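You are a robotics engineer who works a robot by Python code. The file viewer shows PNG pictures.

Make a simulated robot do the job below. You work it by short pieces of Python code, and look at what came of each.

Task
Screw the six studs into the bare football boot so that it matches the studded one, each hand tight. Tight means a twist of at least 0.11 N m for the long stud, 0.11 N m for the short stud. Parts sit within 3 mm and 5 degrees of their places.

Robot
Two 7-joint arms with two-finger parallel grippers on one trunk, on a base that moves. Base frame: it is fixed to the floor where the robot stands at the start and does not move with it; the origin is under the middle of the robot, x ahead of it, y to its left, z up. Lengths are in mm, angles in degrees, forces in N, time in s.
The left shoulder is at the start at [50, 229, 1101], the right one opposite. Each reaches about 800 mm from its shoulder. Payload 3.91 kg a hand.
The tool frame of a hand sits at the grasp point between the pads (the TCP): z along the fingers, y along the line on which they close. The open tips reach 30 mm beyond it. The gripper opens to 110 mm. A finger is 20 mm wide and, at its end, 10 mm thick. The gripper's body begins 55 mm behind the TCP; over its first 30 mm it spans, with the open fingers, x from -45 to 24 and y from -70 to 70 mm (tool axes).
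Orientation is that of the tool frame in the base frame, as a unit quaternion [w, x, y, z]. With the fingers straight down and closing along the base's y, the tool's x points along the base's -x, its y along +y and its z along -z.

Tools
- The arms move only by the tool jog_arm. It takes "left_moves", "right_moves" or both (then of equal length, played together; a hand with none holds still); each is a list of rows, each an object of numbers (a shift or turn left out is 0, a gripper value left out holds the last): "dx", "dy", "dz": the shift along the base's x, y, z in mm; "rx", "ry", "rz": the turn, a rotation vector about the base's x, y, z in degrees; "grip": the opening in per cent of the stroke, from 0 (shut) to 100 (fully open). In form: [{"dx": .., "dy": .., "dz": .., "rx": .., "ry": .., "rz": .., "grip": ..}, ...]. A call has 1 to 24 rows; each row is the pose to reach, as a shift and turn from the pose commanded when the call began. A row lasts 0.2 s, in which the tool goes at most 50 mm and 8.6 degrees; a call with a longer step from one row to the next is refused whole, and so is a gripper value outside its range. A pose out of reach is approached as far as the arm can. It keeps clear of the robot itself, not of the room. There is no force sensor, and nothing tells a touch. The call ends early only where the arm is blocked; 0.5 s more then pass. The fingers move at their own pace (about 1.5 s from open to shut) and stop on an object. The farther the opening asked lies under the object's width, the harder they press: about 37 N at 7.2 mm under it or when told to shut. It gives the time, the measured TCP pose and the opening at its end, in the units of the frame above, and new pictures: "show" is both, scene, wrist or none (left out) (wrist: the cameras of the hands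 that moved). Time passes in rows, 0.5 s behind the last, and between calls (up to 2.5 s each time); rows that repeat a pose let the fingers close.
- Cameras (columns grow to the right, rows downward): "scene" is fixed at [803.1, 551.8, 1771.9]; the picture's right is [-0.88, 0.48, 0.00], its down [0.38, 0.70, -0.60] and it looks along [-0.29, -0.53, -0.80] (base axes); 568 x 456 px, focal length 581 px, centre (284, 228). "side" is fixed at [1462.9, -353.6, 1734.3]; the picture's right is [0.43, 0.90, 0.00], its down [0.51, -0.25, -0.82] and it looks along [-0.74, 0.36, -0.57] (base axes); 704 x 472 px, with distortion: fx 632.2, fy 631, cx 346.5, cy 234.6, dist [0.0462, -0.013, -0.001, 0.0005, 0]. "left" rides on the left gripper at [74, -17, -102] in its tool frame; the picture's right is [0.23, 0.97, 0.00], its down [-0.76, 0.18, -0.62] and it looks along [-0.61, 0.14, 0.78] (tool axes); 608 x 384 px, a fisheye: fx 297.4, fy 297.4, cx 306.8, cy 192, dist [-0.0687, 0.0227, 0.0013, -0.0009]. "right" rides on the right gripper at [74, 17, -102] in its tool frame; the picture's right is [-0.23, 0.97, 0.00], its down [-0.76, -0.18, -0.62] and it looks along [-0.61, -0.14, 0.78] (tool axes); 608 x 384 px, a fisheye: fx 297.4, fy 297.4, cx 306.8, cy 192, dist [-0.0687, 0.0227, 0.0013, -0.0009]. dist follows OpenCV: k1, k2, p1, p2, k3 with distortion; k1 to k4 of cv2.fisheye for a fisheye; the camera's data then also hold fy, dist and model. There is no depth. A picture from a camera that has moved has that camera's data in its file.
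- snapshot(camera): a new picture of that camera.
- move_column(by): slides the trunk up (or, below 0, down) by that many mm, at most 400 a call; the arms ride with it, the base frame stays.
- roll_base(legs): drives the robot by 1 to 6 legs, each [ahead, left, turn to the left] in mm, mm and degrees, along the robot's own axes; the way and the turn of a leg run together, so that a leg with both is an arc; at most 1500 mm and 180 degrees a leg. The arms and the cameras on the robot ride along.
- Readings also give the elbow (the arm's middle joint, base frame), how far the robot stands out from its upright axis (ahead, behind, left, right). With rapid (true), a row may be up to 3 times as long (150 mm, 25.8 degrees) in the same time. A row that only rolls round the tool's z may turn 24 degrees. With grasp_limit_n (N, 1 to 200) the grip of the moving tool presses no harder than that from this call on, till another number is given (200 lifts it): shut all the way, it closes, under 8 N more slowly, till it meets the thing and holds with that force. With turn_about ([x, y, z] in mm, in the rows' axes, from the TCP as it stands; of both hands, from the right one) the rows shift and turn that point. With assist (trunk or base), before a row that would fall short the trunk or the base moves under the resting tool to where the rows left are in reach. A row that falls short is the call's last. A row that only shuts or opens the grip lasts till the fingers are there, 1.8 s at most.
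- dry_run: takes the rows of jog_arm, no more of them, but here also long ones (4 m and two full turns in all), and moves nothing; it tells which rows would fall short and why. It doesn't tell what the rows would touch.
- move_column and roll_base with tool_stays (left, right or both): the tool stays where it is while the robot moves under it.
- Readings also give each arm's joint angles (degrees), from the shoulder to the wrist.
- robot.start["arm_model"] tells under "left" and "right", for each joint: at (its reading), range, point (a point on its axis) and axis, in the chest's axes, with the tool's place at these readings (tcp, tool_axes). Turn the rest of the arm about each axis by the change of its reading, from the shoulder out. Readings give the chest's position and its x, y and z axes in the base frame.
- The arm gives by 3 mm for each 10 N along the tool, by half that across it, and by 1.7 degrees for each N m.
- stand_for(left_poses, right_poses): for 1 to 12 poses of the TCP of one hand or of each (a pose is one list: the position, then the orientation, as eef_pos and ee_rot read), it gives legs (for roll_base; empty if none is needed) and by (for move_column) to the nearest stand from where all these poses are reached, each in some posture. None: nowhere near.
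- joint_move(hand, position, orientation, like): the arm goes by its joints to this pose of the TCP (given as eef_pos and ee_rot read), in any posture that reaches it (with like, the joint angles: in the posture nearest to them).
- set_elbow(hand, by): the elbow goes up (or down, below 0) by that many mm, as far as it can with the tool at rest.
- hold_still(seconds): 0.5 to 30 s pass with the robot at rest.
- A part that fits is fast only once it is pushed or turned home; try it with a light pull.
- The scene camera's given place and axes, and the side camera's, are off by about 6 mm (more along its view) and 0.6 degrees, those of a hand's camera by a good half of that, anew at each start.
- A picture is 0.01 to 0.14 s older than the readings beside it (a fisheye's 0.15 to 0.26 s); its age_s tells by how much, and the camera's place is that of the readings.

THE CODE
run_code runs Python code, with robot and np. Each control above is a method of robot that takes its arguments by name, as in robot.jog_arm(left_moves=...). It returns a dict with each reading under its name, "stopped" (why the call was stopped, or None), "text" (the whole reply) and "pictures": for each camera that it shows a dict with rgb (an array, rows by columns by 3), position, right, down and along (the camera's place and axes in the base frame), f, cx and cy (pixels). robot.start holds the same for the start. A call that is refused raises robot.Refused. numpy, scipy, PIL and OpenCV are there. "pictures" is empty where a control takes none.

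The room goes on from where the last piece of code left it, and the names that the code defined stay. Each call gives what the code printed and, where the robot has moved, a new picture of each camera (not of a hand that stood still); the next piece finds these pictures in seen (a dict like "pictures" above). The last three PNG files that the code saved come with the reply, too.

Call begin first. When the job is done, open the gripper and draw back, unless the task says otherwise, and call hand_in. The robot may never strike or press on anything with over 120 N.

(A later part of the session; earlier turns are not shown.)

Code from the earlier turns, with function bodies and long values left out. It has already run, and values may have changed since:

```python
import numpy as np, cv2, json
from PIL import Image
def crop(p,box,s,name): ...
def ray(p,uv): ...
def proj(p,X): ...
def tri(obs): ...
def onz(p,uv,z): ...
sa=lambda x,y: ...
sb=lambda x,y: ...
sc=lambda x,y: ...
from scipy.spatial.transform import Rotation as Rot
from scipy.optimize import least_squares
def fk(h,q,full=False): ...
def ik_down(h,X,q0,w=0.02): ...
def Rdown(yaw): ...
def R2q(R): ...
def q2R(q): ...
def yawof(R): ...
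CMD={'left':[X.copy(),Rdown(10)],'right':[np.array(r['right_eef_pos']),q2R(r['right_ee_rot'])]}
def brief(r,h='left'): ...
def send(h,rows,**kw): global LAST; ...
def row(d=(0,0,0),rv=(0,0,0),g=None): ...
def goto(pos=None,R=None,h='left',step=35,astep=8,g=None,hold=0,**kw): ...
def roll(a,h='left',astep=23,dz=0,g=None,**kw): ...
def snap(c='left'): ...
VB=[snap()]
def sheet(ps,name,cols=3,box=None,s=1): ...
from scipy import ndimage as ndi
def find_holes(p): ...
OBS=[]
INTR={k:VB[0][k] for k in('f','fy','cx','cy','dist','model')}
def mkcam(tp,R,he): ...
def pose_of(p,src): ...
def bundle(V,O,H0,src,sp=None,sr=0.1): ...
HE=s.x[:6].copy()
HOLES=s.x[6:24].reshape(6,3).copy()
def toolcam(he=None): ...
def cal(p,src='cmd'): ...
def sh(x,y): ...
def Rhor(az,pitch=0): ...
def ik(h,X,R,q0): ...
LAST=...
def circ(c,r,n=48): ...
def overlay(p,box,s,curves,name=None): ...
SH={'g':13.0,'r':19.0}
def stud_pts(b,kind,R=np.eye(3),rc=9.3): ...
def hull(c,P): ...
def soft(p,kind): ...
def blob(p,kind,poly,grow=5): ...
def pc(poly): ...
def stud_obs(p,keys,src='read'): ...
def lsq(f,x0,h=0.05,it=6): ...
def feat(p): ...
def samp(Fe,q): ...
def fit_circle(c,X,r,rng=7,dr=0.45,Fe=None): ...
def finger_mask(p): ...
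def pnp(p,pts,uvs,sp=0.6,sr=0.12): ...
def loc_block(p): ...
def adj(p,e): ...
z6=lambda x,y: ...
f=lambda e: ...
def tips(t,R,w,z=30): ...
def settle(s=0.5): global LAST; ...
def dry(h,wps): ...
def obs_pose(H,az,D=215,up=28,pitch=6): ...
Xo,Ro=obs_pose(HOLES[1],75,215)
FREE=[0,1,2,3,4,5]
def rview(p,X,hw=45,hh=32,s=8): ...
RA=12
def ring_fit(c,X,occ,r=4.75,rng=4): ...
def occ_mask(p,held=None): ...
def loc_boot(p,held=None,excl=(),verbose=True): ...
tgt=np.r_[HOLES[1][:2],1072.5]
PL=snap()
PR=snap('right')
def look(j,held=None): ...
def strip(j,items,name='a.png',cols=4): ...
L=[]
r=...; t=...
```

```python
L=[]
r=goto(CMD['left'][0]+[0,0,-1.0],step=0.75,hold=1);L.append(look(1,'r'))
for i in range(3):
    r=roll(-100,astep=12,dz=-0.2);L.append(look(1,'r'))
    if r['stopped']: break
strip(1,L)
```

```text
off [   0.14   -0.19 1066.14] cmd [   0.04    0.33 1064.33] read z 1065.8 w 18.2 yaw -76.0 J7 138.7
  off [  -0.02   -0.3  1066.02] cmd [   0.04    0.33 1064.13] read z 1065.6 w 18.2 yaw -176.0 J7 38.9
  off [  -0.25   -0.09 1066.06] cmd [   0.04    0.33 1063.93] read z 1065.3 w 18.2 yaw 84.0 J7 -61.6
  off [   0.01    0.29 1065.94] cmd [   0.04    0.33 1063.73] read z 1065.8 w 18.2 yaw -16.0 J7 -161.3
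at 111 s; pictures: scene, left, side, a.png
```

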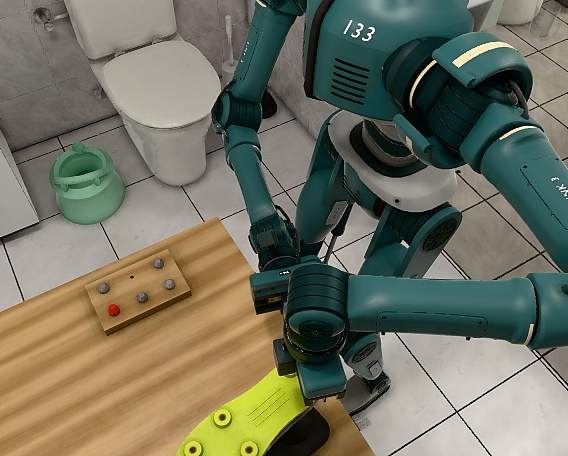

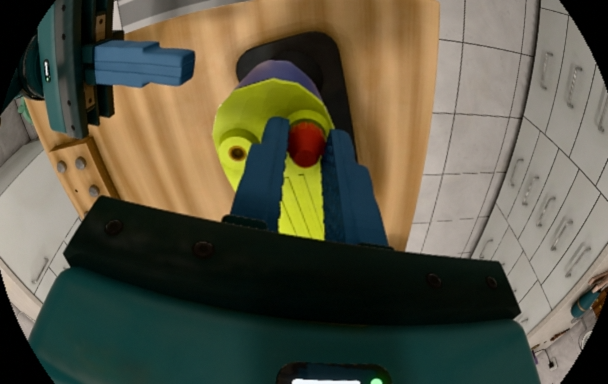

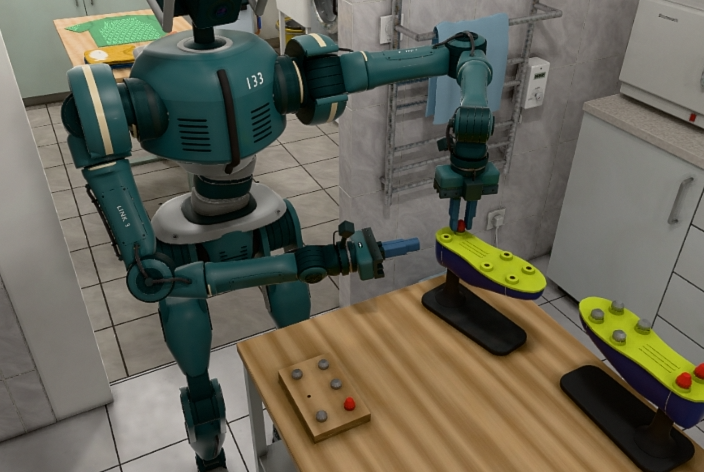

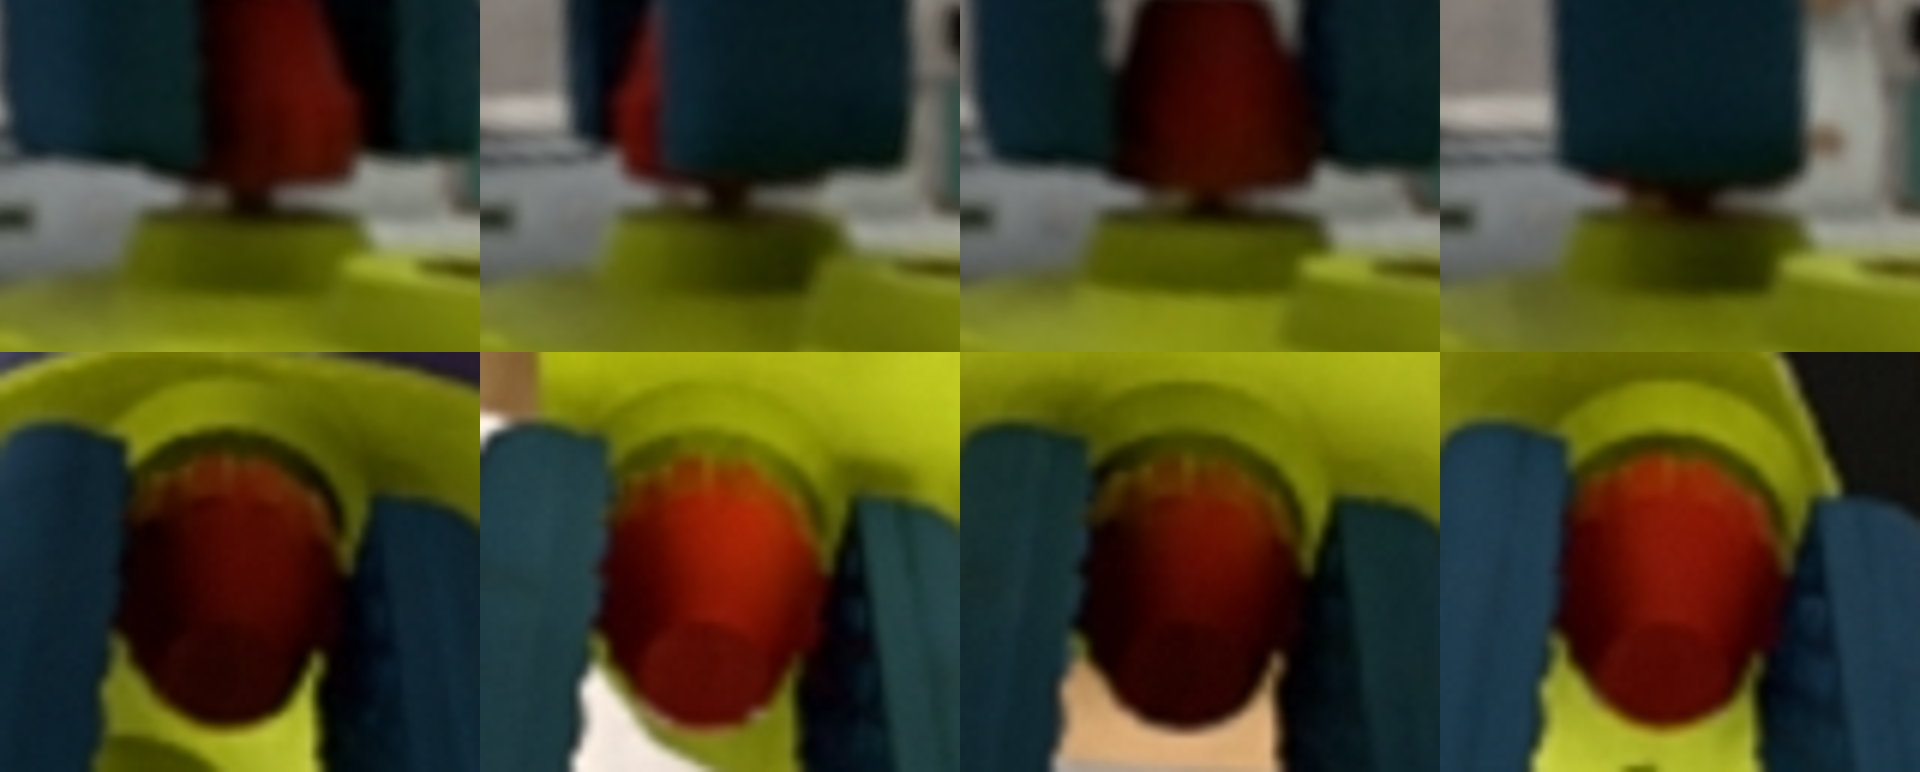

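```python
L=[L[-1]]
z0=CMD['left'][0][2]
r=goto(np.r_[CMD['left'][0][:2],1066.5],step=1,hold=1);L.append(look(1,'r'))
r=goto(np.r_[CMD['left'][0][:2],1068.0],step=1,hold=1);L.append(look(1,'r'))
strip(1,L)
```

```text
off [   0.28    0.25 1065.61] cmd [   0.04    0.33 1066.5 ] read z 1065.8 w 18.2 yaw -16.0 J7 -161.1
  off [   0.27    0.2  1065.58] cmd [   0.04    0.33 1068.  ] read z 1065.8 w 18.2 yaw -16.0 J7 -161.0
at 114 s; pictures: scene, side, a.png
```

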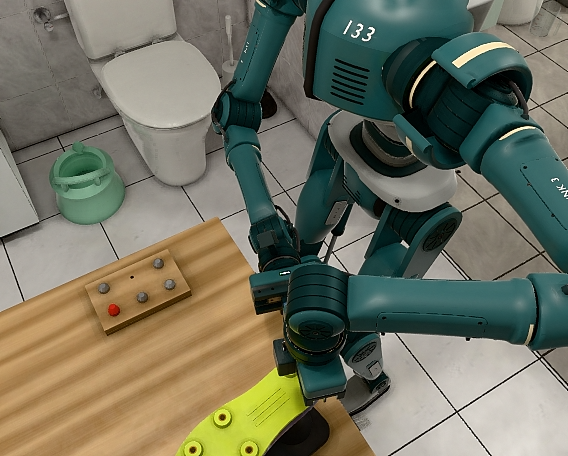

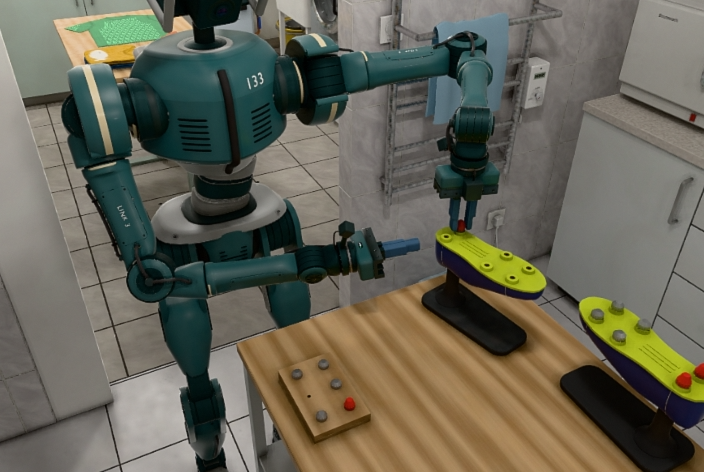

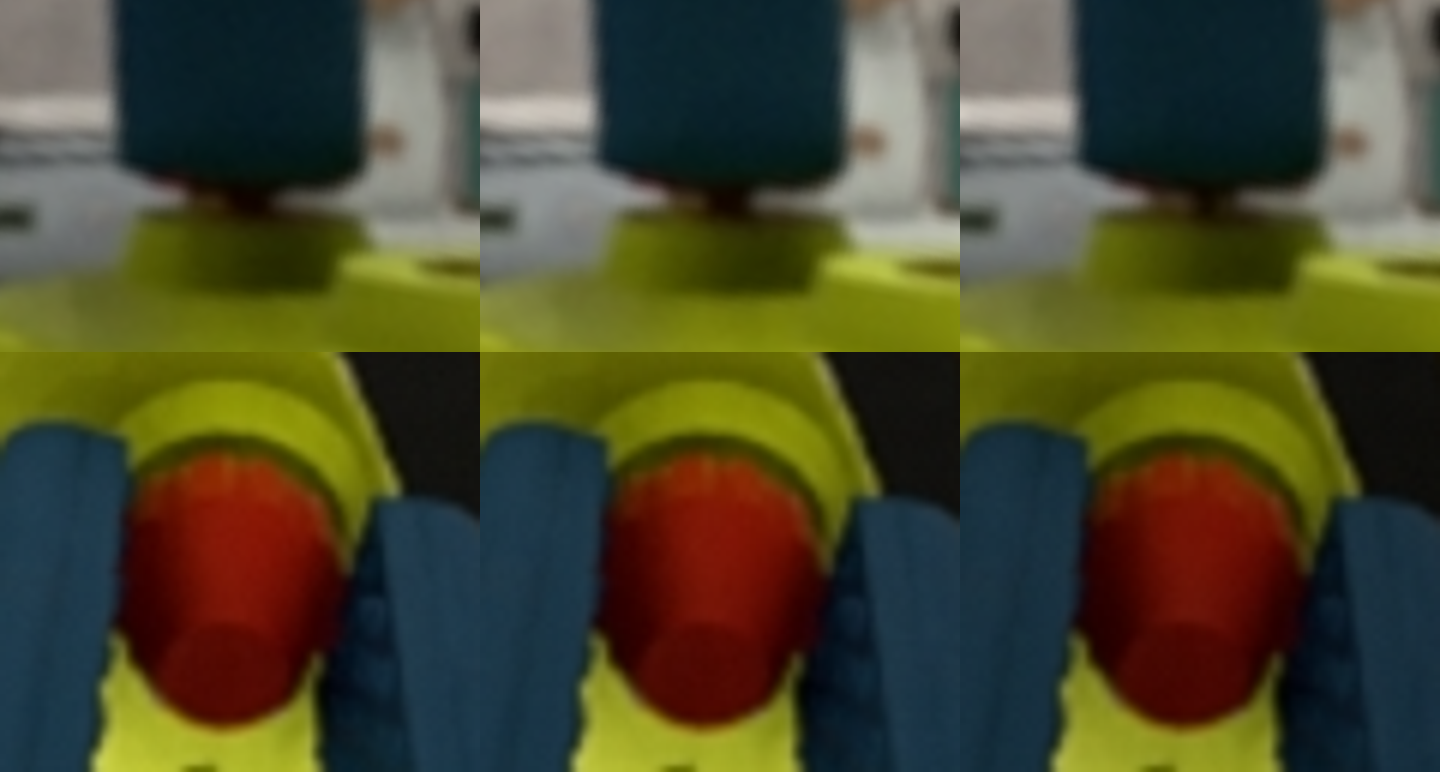

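```python
def setz(z,step=1.5): return goto(np.r_[CMD['left'][0][:2],z],step=step,hold=1)
def opn(w=27): 
    r=send('left',[row(g=w/1.103)]);return r
def shut(F):
    r=send('left',[row(g=0)],grasp_limit_n=F);return settle(0.6)
L=[]
setz(1065.2);opn();L.append(look(1,'r'))
r=roll(320);L.append(look(1,'r'));t=L[-1][0]
print(t-np.r_[HOLES[1][:2],0])
strip(1,L)
```

```text
no holes
  off [  -0.31   -0.03 1065.32] cmd [   0.04    0.33 1065.2 ] read z 1065.8 w 27.5 yaw -16.0 J7 -161.0
  off [   1.2    -0.45 1064.93] cmd [   0.04    0.33 1065.2 ] read z 1064.0 w 27.5 yaw -56.0 J7 158.8
[   1.2    -0.45 1064.93]
at 120 s; pictures: scene, left, side, a.png
```

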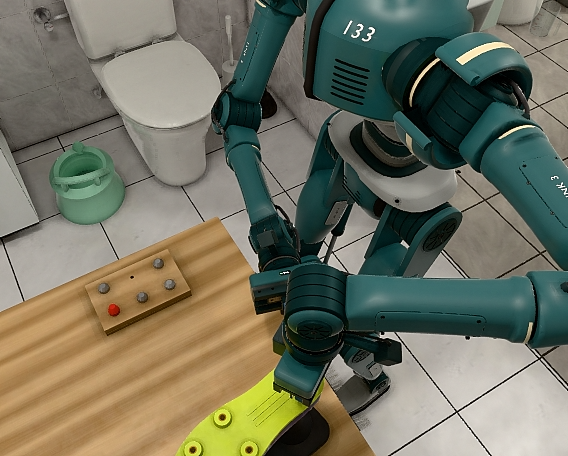

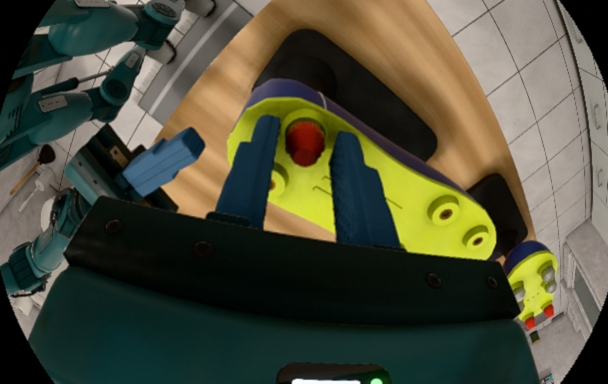

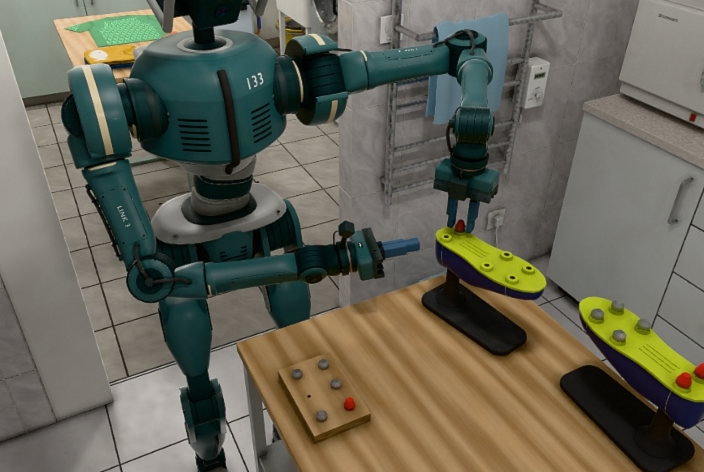

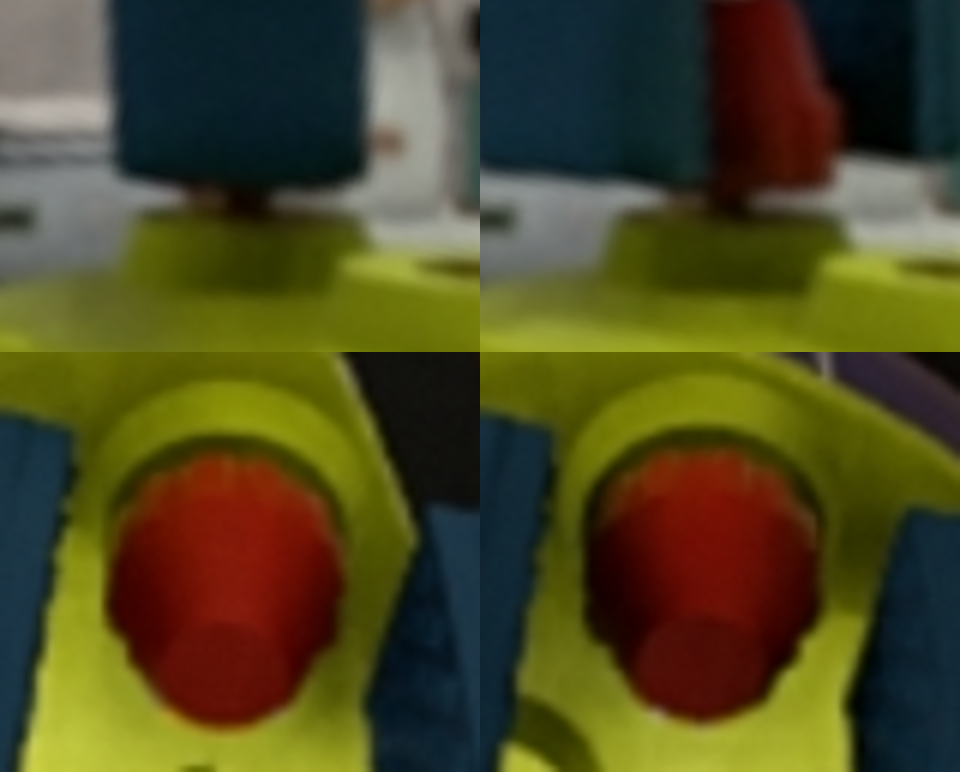

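```python
def center(j,z,held,tol=0.45,n=3,first=None):
    it=first or look(j,held)
    for i in range(n):
        e=np.r_[HOLES[j][:2],z]-it[0]
        if np.linalg.norm(e[:2])<tol and abs(e[2])<0.6: break
        goto(CMD['left'][0]+e*0.9,step=3,hold=1);it=look(j,held)
    return it
def stroke(j,a,z1,astep=14,bias=(0,0.2)):
    n=int(np.ceil(abs(a)/astep));p0=CMD['left'][0];d=np.r_[HOLES[j][:2]+bias,z1]-p0
    rows=[row(np.r_[d[:2]*min(1,(i+1)/3),d[2]*(i+1)/n],(0,0,a*(i+1)/n)) for i in range(n)]
    return send('left',rows)
L=[center(1,1065.0,'r',first=L[-1])]
shut(15);L.append(look(1,'r'))
stroke(1,-160,1064.4);L.append(look(1,'r'))
stroke(1,-160,1064.0);L.append(look(1,'r'))
strip(1,L)
```

```text
off [  -0.58    0.31 1065.27] cmd [  -1.04    0.73 1065.26] read z 1064.8 w 27.5 yaw -56.0 J7 158.7
  off [  -0.27   -0.   1064.98] cmd [  -0.52    0.46 1065.02] read z 1064.8 w 27.5 yaw -56.0 J7 158.8
  off [  -0.1     0.14 1064.91] cmd [  -0.52    0.46 1065.02] read z 1064.7 w 18.3 yaw -56.0 J7 158.8
  off [  -0.09   -0.37 1064.53] cmd [   0.     0.2 1064.4] read z 1064.3 w 18.2 yaw 144.0 J7 -1.2
  off [  -0.03    0.34 1064.41] cmd [   0.     0.2 1064. ] read z 1064.8 w 18.2 yaw -16.0 J7 -161.0
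at 133 s; pictures: scene, left, side, a.png
```

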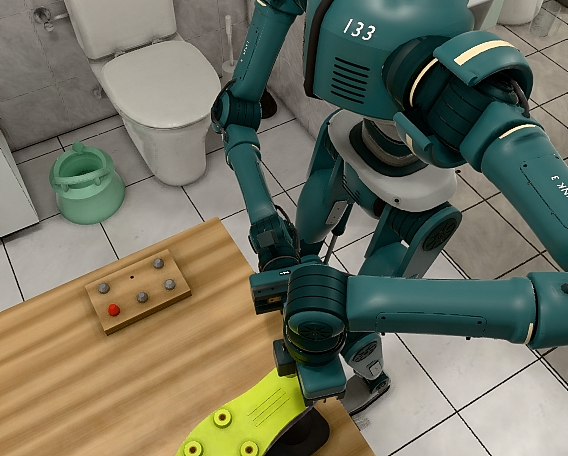

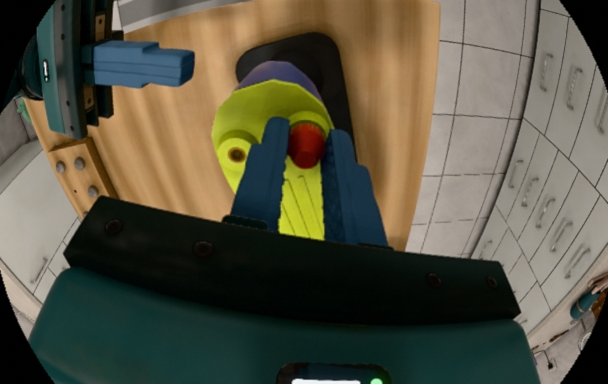

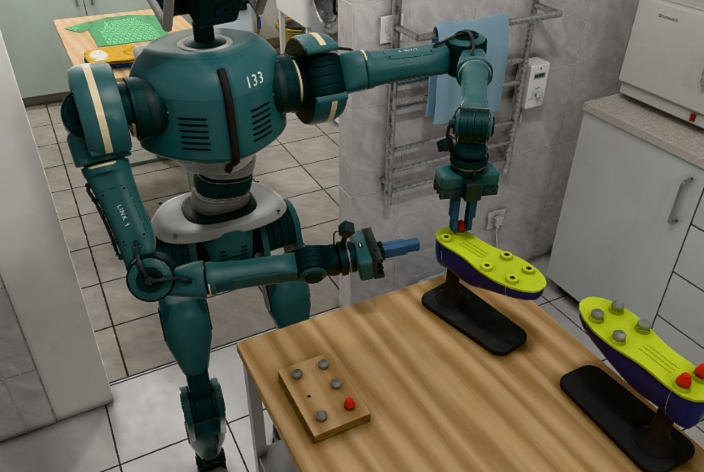

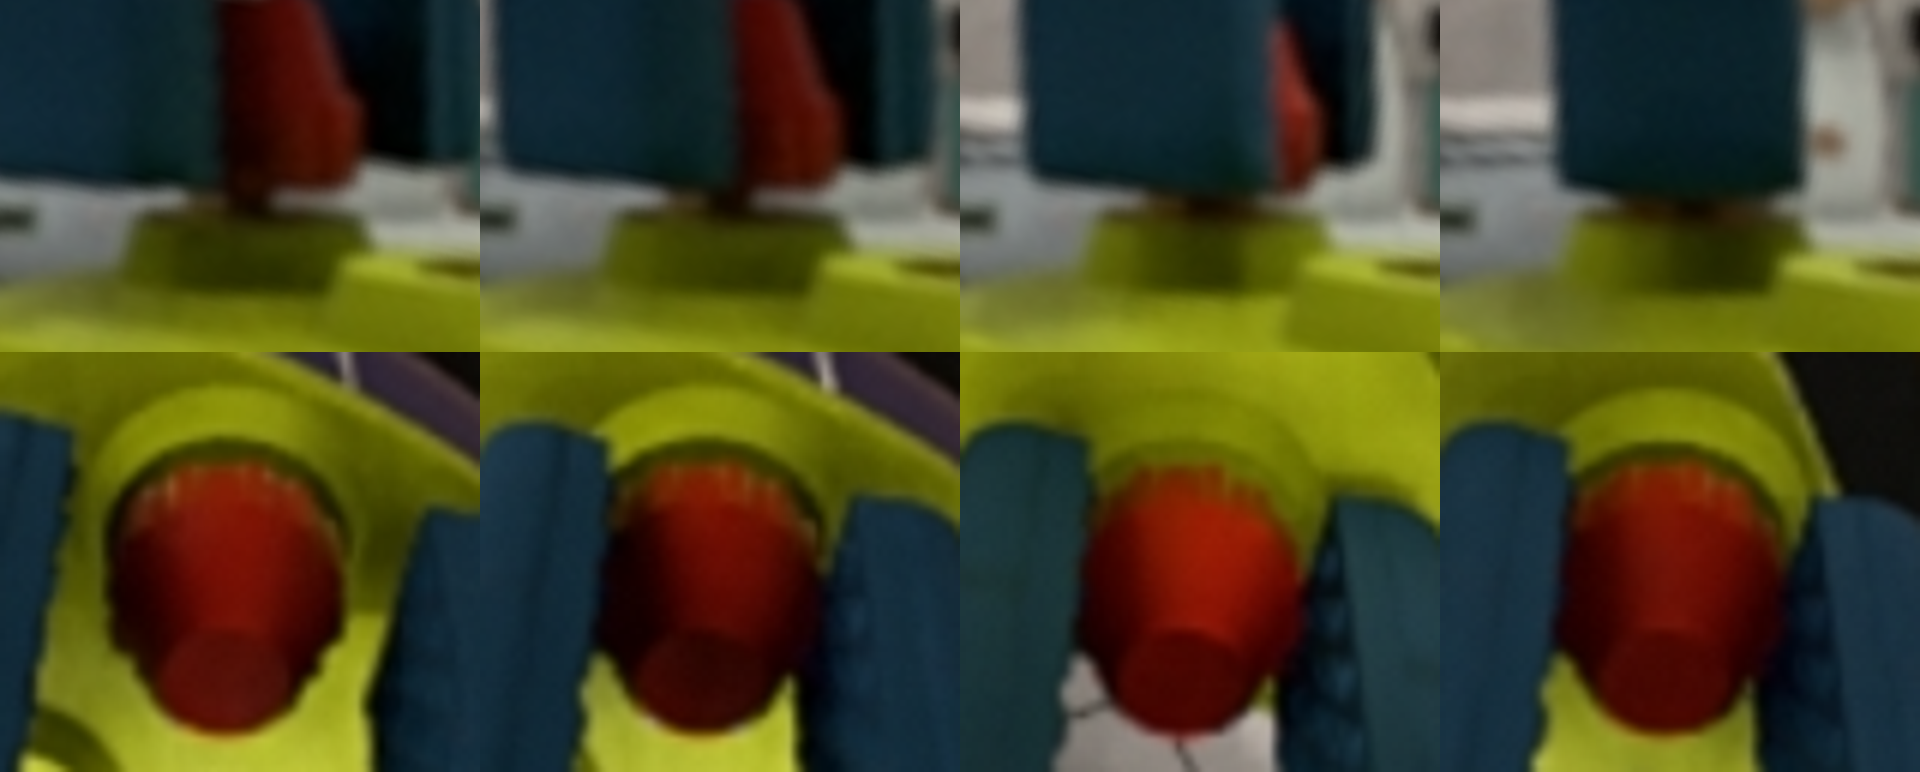

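```python
def rays_tool(uv):
    K=np.array([[INTR['f'],0,INTR['cx']],[0,INTR['fy'],INTR['cy']],[0,0,1.]])
    n=cv2.fisheye.undistortPoints(uv.reshape(-1,1,2).astype(float),K,np.array(INTR['dist'],float))[:,0]
    c=toolcam();d=n[:,:1]*c['right']+n[:,1:]*c['down']+c['along'];return d/np.linalg.norm(d,axis=1)[:,None]
def dyaw(A,B):
    # turn of the hand from picture A to picture B about the base's z (deg), from the far background
    im=A['rgb'].astype(float)+1;sat=(im.max(2)-im.min(2))/im.max(2)
    ys,xs=np.mgrid[:384,:608]
    m=(cv2.GaussianBlur(sat,(0,0),2)<0.24)&(cv2.GaussianBlur(im.mean(2),(0,0),2)>60)&(ys<185+(xs-100)*0.155+60*((xs<50)|(xs>535)))&(np.hypot(xs-307,ys-192)<300)
    m=ndi.binary_erosion(m,iterations=7)
    def g(p):
        a=cv2.cvtColor(p['rgb'],cv2.COLOR_RGB2GRAY).astype(np.float32);a=cv2.GaussianBlur(a,(0,0),0.8)
        return np.clip(128+200*np.log((a+10)/(cv2.GaussianBlur(a,(0,0),8)+10)),0,255).astype(np.uint8)
    ga,gb=g(A),g(B);p0=cv2.goodFeaturesToTrack(ga,200,0.05,6,mask=m.astype(np.uint8),blockSize=7)
    p1,st,_=cv2.calcOpticalFlowPyrLK(ga,gb,p0,None,winSize=(15,15),maxLevel=2)
    ok=st[:,0]>0;a=rays_tool(p0[ok,0]);b=rays_tool(p1[ok,0])
    s=least_squares(lambda w:((Rot.from_rotvec(np.radians(w)).apply(b)-a)*297).ravel(),np.zeros(3),loss='cauchy',f_scale=0.2)
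    return -s.x[2],s.x[:2],int(ok.sum()),float(np.median(abs(s.fun)))
def release(j,kind):
    A=snap();j0=LAST['left_joint angles'][6];opn();settle(0.5);B=snap();d=dyaw(A,B)
    print('  spring-back %.3f deg -> %.2f Nm'%(d[0],-d[0]/1.7),d[1:],'J7',j0,LAST['left_joint angles'][6]);return A,B
SIDE=[]
def back(j,kind,az=75):
    y=yawof(CMD['left'][1]);J=LAST['left_joint angles'][6];a1=(az+180-y)%360
    roll(a1);settle(0.5);SIDE.append(snap('right'))
    roll(159-LAST['left_joint angles'][6])
release(1,'r');back(1,'r')
L=[center(1,1064.3,'r')]
shut(15);L.append(look(1,'r'))
stroke(1,-320,1063.3);L.append(look(1,'r'))
release(1,'r');back(1,'r')
strip(1,L);sheet([rview(p,HOLES[1]+[0,0,8],28,24,12) for p in SIDE],'b.png',2)
```

```text
spring-back 0.032 deg -> -0.02 Nm (array([-0.  , -0.01]), 44, 0.02424683991508625) J7 -161.0 -161.0
  off [  -0.23   -0.1  1064.08] cmd [   0.     0.2 1064. ] read z 1063.7 w 27.3 yaw -55.6 J7 159.4
  off [  -0.01    0.11 1063.91] cmd [   0.     0.2 1064. ] read z 1063.7 w 18.2 yaw -55.6 J7 159.4
  off [  -0.12    0.42 1063.92] cmd [   0.     0.2 1063.3] read z 1063.7 w 18.2 yaw -15.6 J7 -160.6
  spring-back 0.095 deg -> -0.06 Nm (array([ 0.06, -0.01]), 44, 0.06095471733787444) J7 -160.6 -160.6
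at 152 s; pictures: scene, left, side, a.png, b.png
```

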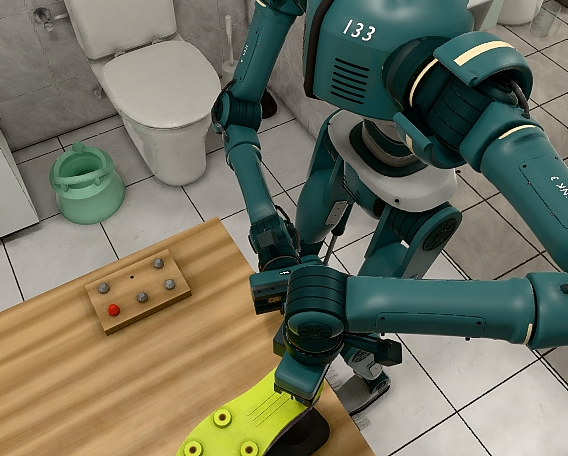

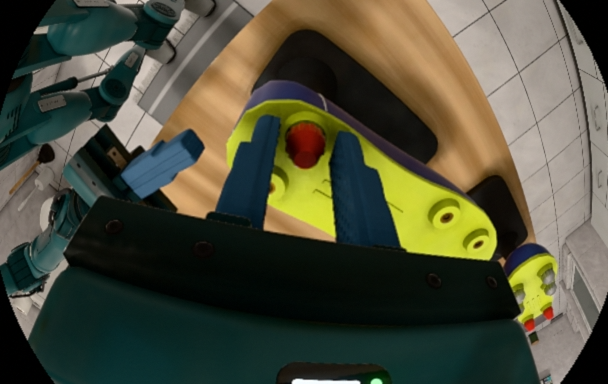

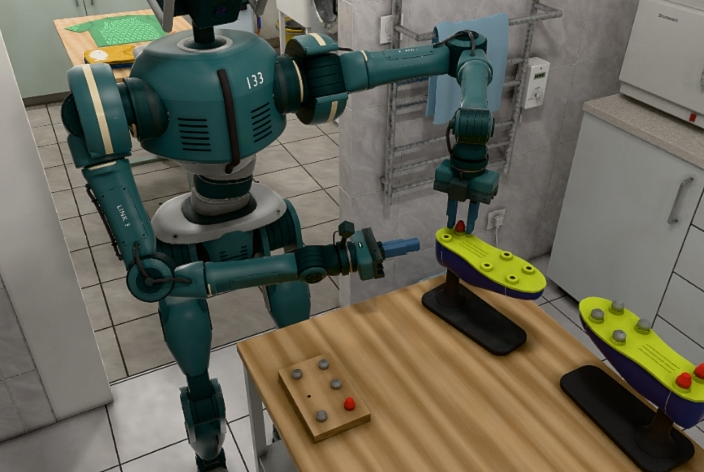

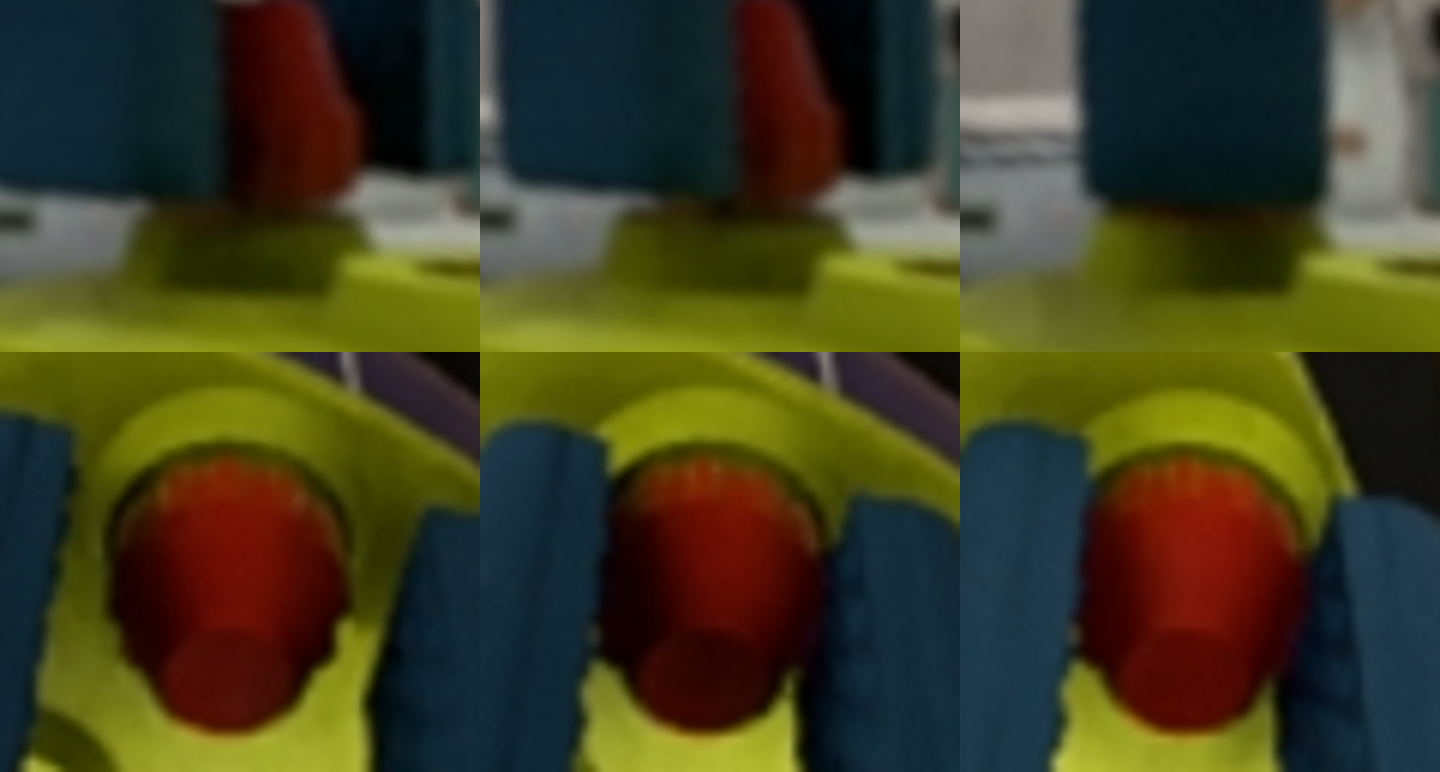

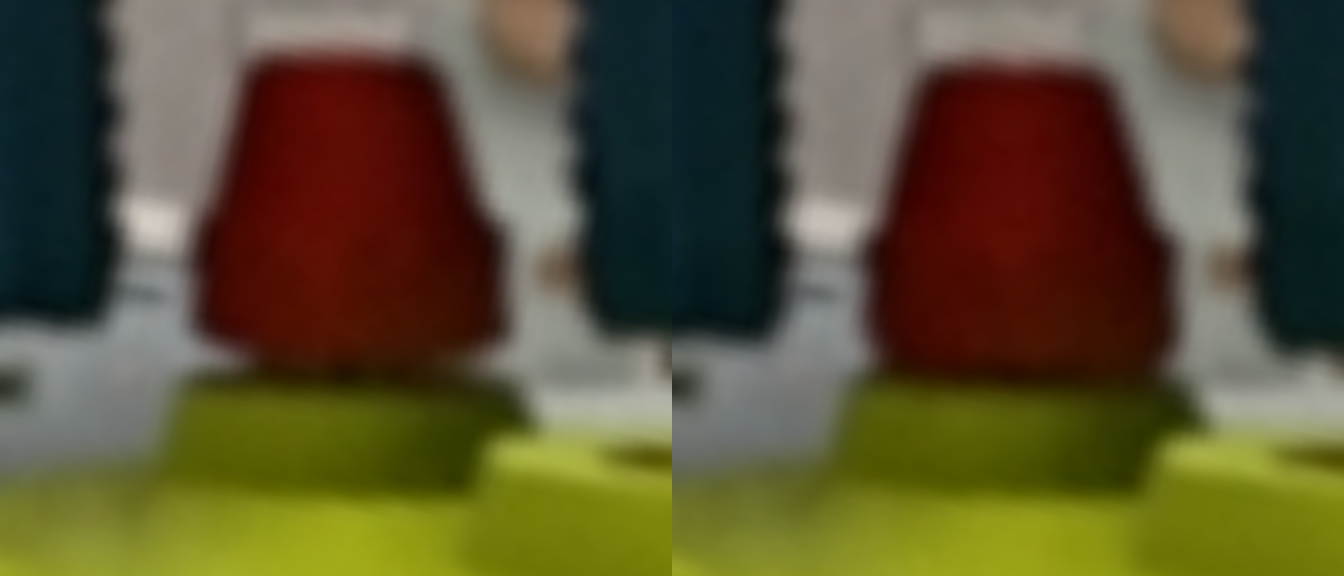

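```python
def vshift(a,b,box,m=30):
    x0,y0,x1,y1=box;T=a[y0:y1,x0:x1].astype(np.float32);I=b[max(0,y0-m):y1+m,x0-m:x1+m].astype(np.float32)
    Rr=cv2.matchTemplate(I,T,cv2.TM_CCOEFF_NORMED);iy,ix=np.unravel_index(Rr.argmax(),Rr.shape)
    return iy-(y0-max(0,y0-m)),ix-m,Rr.max()
def descent(j,kind,A,B):
    cA=A;X=HOLES[j]+[0,0,8]
    Bm=dict(A);Bm['rgb']=B['rgb']
    a=rview(A,X,30,28,12);b=rview(Bm,X,30,28,12)
    k=np.linalg.norm(proj(A,X)-proj(A,X+[0,0,1]))*12;cy=28*12;cx=30*12
    yt=cy-(SH[kind]-8)*k
    s1=vshift(a,b,(int(cx-7*k),int(max(0,yt-2.5*k)),int(cx+7*k),int(yt+4*k)))
    s2=vshift(a,b,(int(cx-15*k),int(cy+10*k),int(cx+15*k),int(cy+17*k)))
    return round((s1[0]-s2[0])/k,2),s1,s2
print(descent(1,'r',SIDE[0],SIDE[1]))
L=[]
for zg,z1 in[(1063.5,1062.7),(1062.9,1062.5)]:
    center(1,zg,'r');shut(15);L.append(look(1,'r'))
    stroke(1,-320,z1);L.append(look(1,'r'))
    release(1,'r');back(1,'r');print('descent',descent(1,'r',SIDE[-2],SIDE[-1]))
strip(1,L);sheet([rview(p,HOLES[1]+[0,0,8],24,22,10) for p in SIDE],'b.png',4)
```

```text
(np.float64(0.88), (np.int64(15), np.int64(0), np.float32(0.98669595)), (np.int64(1), np.int64(1), np.float32(0.99673367)))
  off [   0.2     0.18 1063.04] cmd [   0.     0.2 1063.3] read z 1063.5 w 27.3 yaw -55.9 J7 159.2
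  off [   0.04    0.15 1063.08] cmd [   0.     0.2 1063.3] read z 1063.5 w 18.6 yaw -55.9 J7 159.2
  off [   0.23    0.31 1062.67] cmd [   0.     0.2 1062.7] read z 1062.5 w 18.6 yaw -15.9 J7 -161.0
  spring-back -0.030 deg -> 0.02 Nm (array([-0.06, -0.03]), 43, 0.07402268138972956) J7 -161.0 -161.0
descent (np.float64(0.76), (np.int64(12), np.int64(1), np.float32(0.9912318)), (np.int64(0), np.int64(-1), np.float32(0.99633306)))
  off [  -0.02    0.33 1062.47] cmd [   0.     0.2 1062.7] read z 1062.5 w 27.3 yaw -55.7 J7 159.4
  off [  -0.05    0.36 1062.5 ] cmd [   0.     0.2 1062.7] read z 1062.6 w 18.2 yaw -55.7 J7 159.3
  off [   0.48    0.31 1062.95] cmd [   0.     0.2 1062.5] read z 1062.8 w 18.6 yaw -15.7 J7 -160.5
  spring-back -0.499 deg -> 0.29 Nm (array([-0.02,  0.01]), 44, 0.1007304646906384) J7 -160.5 -160.9
descent (np.float64(0.25), (np.int64(4), np.int64(0), np.float32(0.99222815)), (np.int64(0), np.int64(0), np.float32(0.995897)))
at 183 s; pictures: scene, side, a.png, b.png
```

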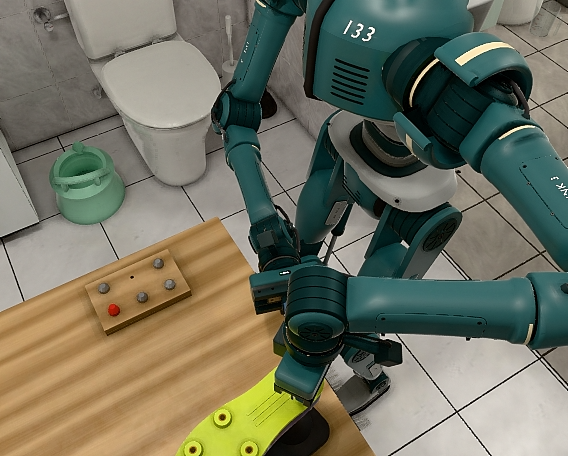

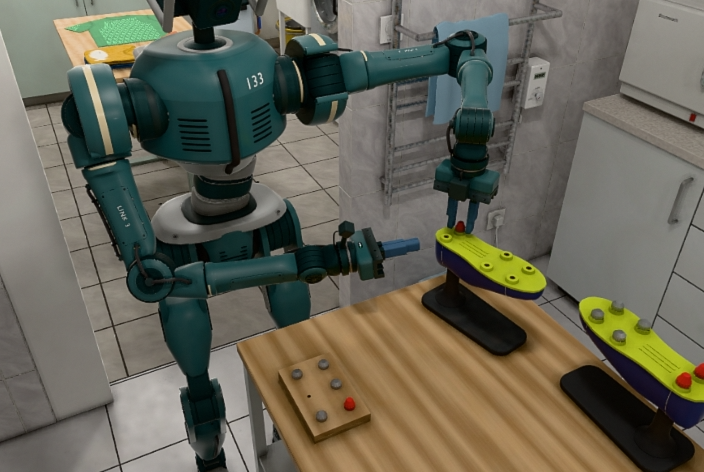

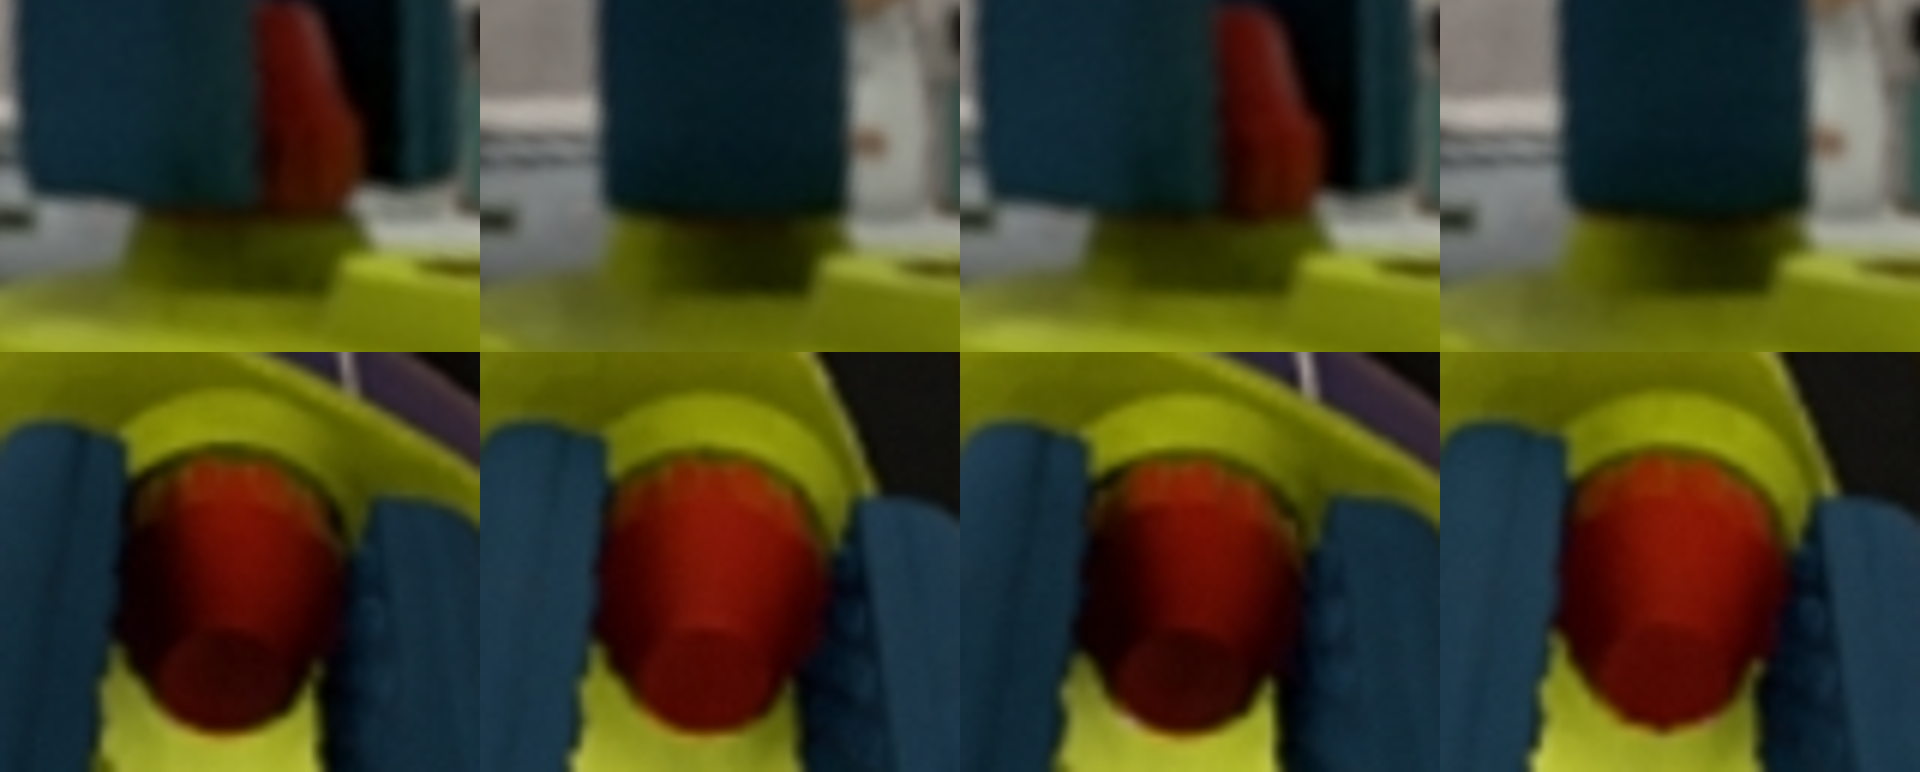

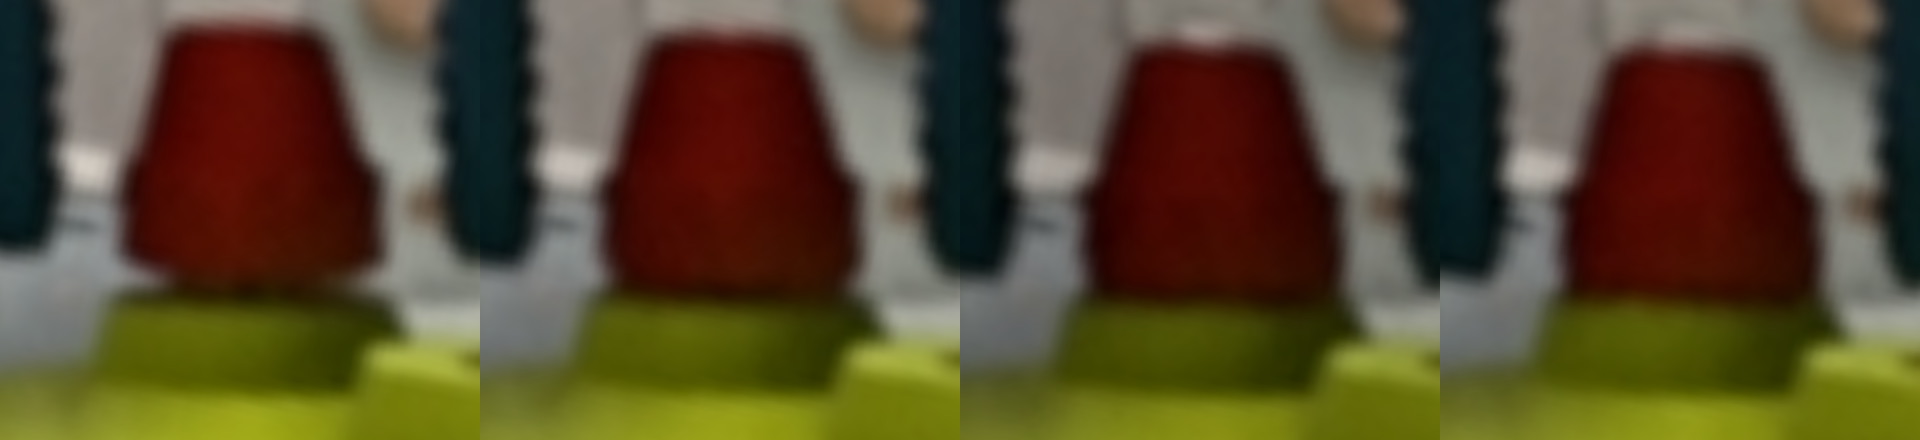

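```python
roll(-50);center(1,1062.6,'r');shut(15);L=[look(1,'r')]
for i in range(3):
    roll(-8,astep=4);L.append(look(1,'r'))
release(1,'r')
def unwrap(p,t,j,r=9.3,z0=0,z1=7,a0=-60,a1=60,yaw0=None):
    # the collar's side as a strip, in base-frame angles
    c=mkcam(t,p['cmd'][1],HE);A=np.radians(yaw0+180+np.linspace(a0,a1,720));Z=np.linspace(z0,z1,70)
    P_=np.stack([HOLES[j][0]+r*np.cos(A)[None]+0*Z[:,None],HOLES[j][1]+r*np.sin(A)[None]+0*Z[:,None],HOLES[j][2]+Z[:,None]+0*A[None]],-1)
    q=proj(c,P_.reshape(-1,3)).reshape(70,720,2).astype(np.float32)
    im=cv2.remap(p['rgb'],q[...,0],q[...,1],cv2.INTER_CUBIC).astype(float);return np.clip(im*255/np.percentile(im,99),0,255).astype(np.uint8)
y0=yawof(L[0][1]['cmd'][1])-12-13
sheet([unwrap(p,t,1,z0=-2,z1=8,yaw0=y0+26) for t,p,_ in L],'b.png',1,s=2)
strip(1,L)
```

```text
off [   0.18   -0.83 1062.08] cmd [   0.     0.2 1062.5] read z 1062.4 w 26.4 yaw -105.9 J7 108.9
  off [   0.72    0.1  1063.18] cmd [  -0.17    0.95 1062.97] read z 1063.4 w 26.4 yaw -105.9 J7 108.7
  off [  -0.16    0.58 1062.06] cmd [  -0.81    0.86 1062.45] read z 1063.0 w 26.4 yaw -105.9 J7 108.7
  off [   0.04   -0.26 1062.5 ] cmd [  -0.67    0.34 1062.94] read z 1062.1 w 26.4 yaw -105.9 J7 108.8
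  off [   0.15   -0.08 1062.66] cmd [  -0.67    0.34 1062.94] read z 1062.1 w 18.5 yaw -105.9 J7 108.8
  off [   0.34   -0.1  1062.27] cmd [  -0.67    0.34 1062.94] read z 1062.1 w 18.2 yaw -113.9 J7 101.1
  off [   0.     -0.48 1062.62] cmd [  -0.67    0.34 1062.94] read z 1062.3 w 18.5 yaw -121.9 J7 93.1
  off [   0.18    0.07 1062.71] cmd [  -0.67    0.34 1062.94] read z 1062.5 w 18.5 yaw -129.9 J7 85.3
  spring-back -0.492 deg -> 0.29 Nm (array([-0.02, -0.03]), 42, 0.061835410417921254) J7 85.3 84.9
at 199 s; pictures: scene, left, side, b.png, a.png
```

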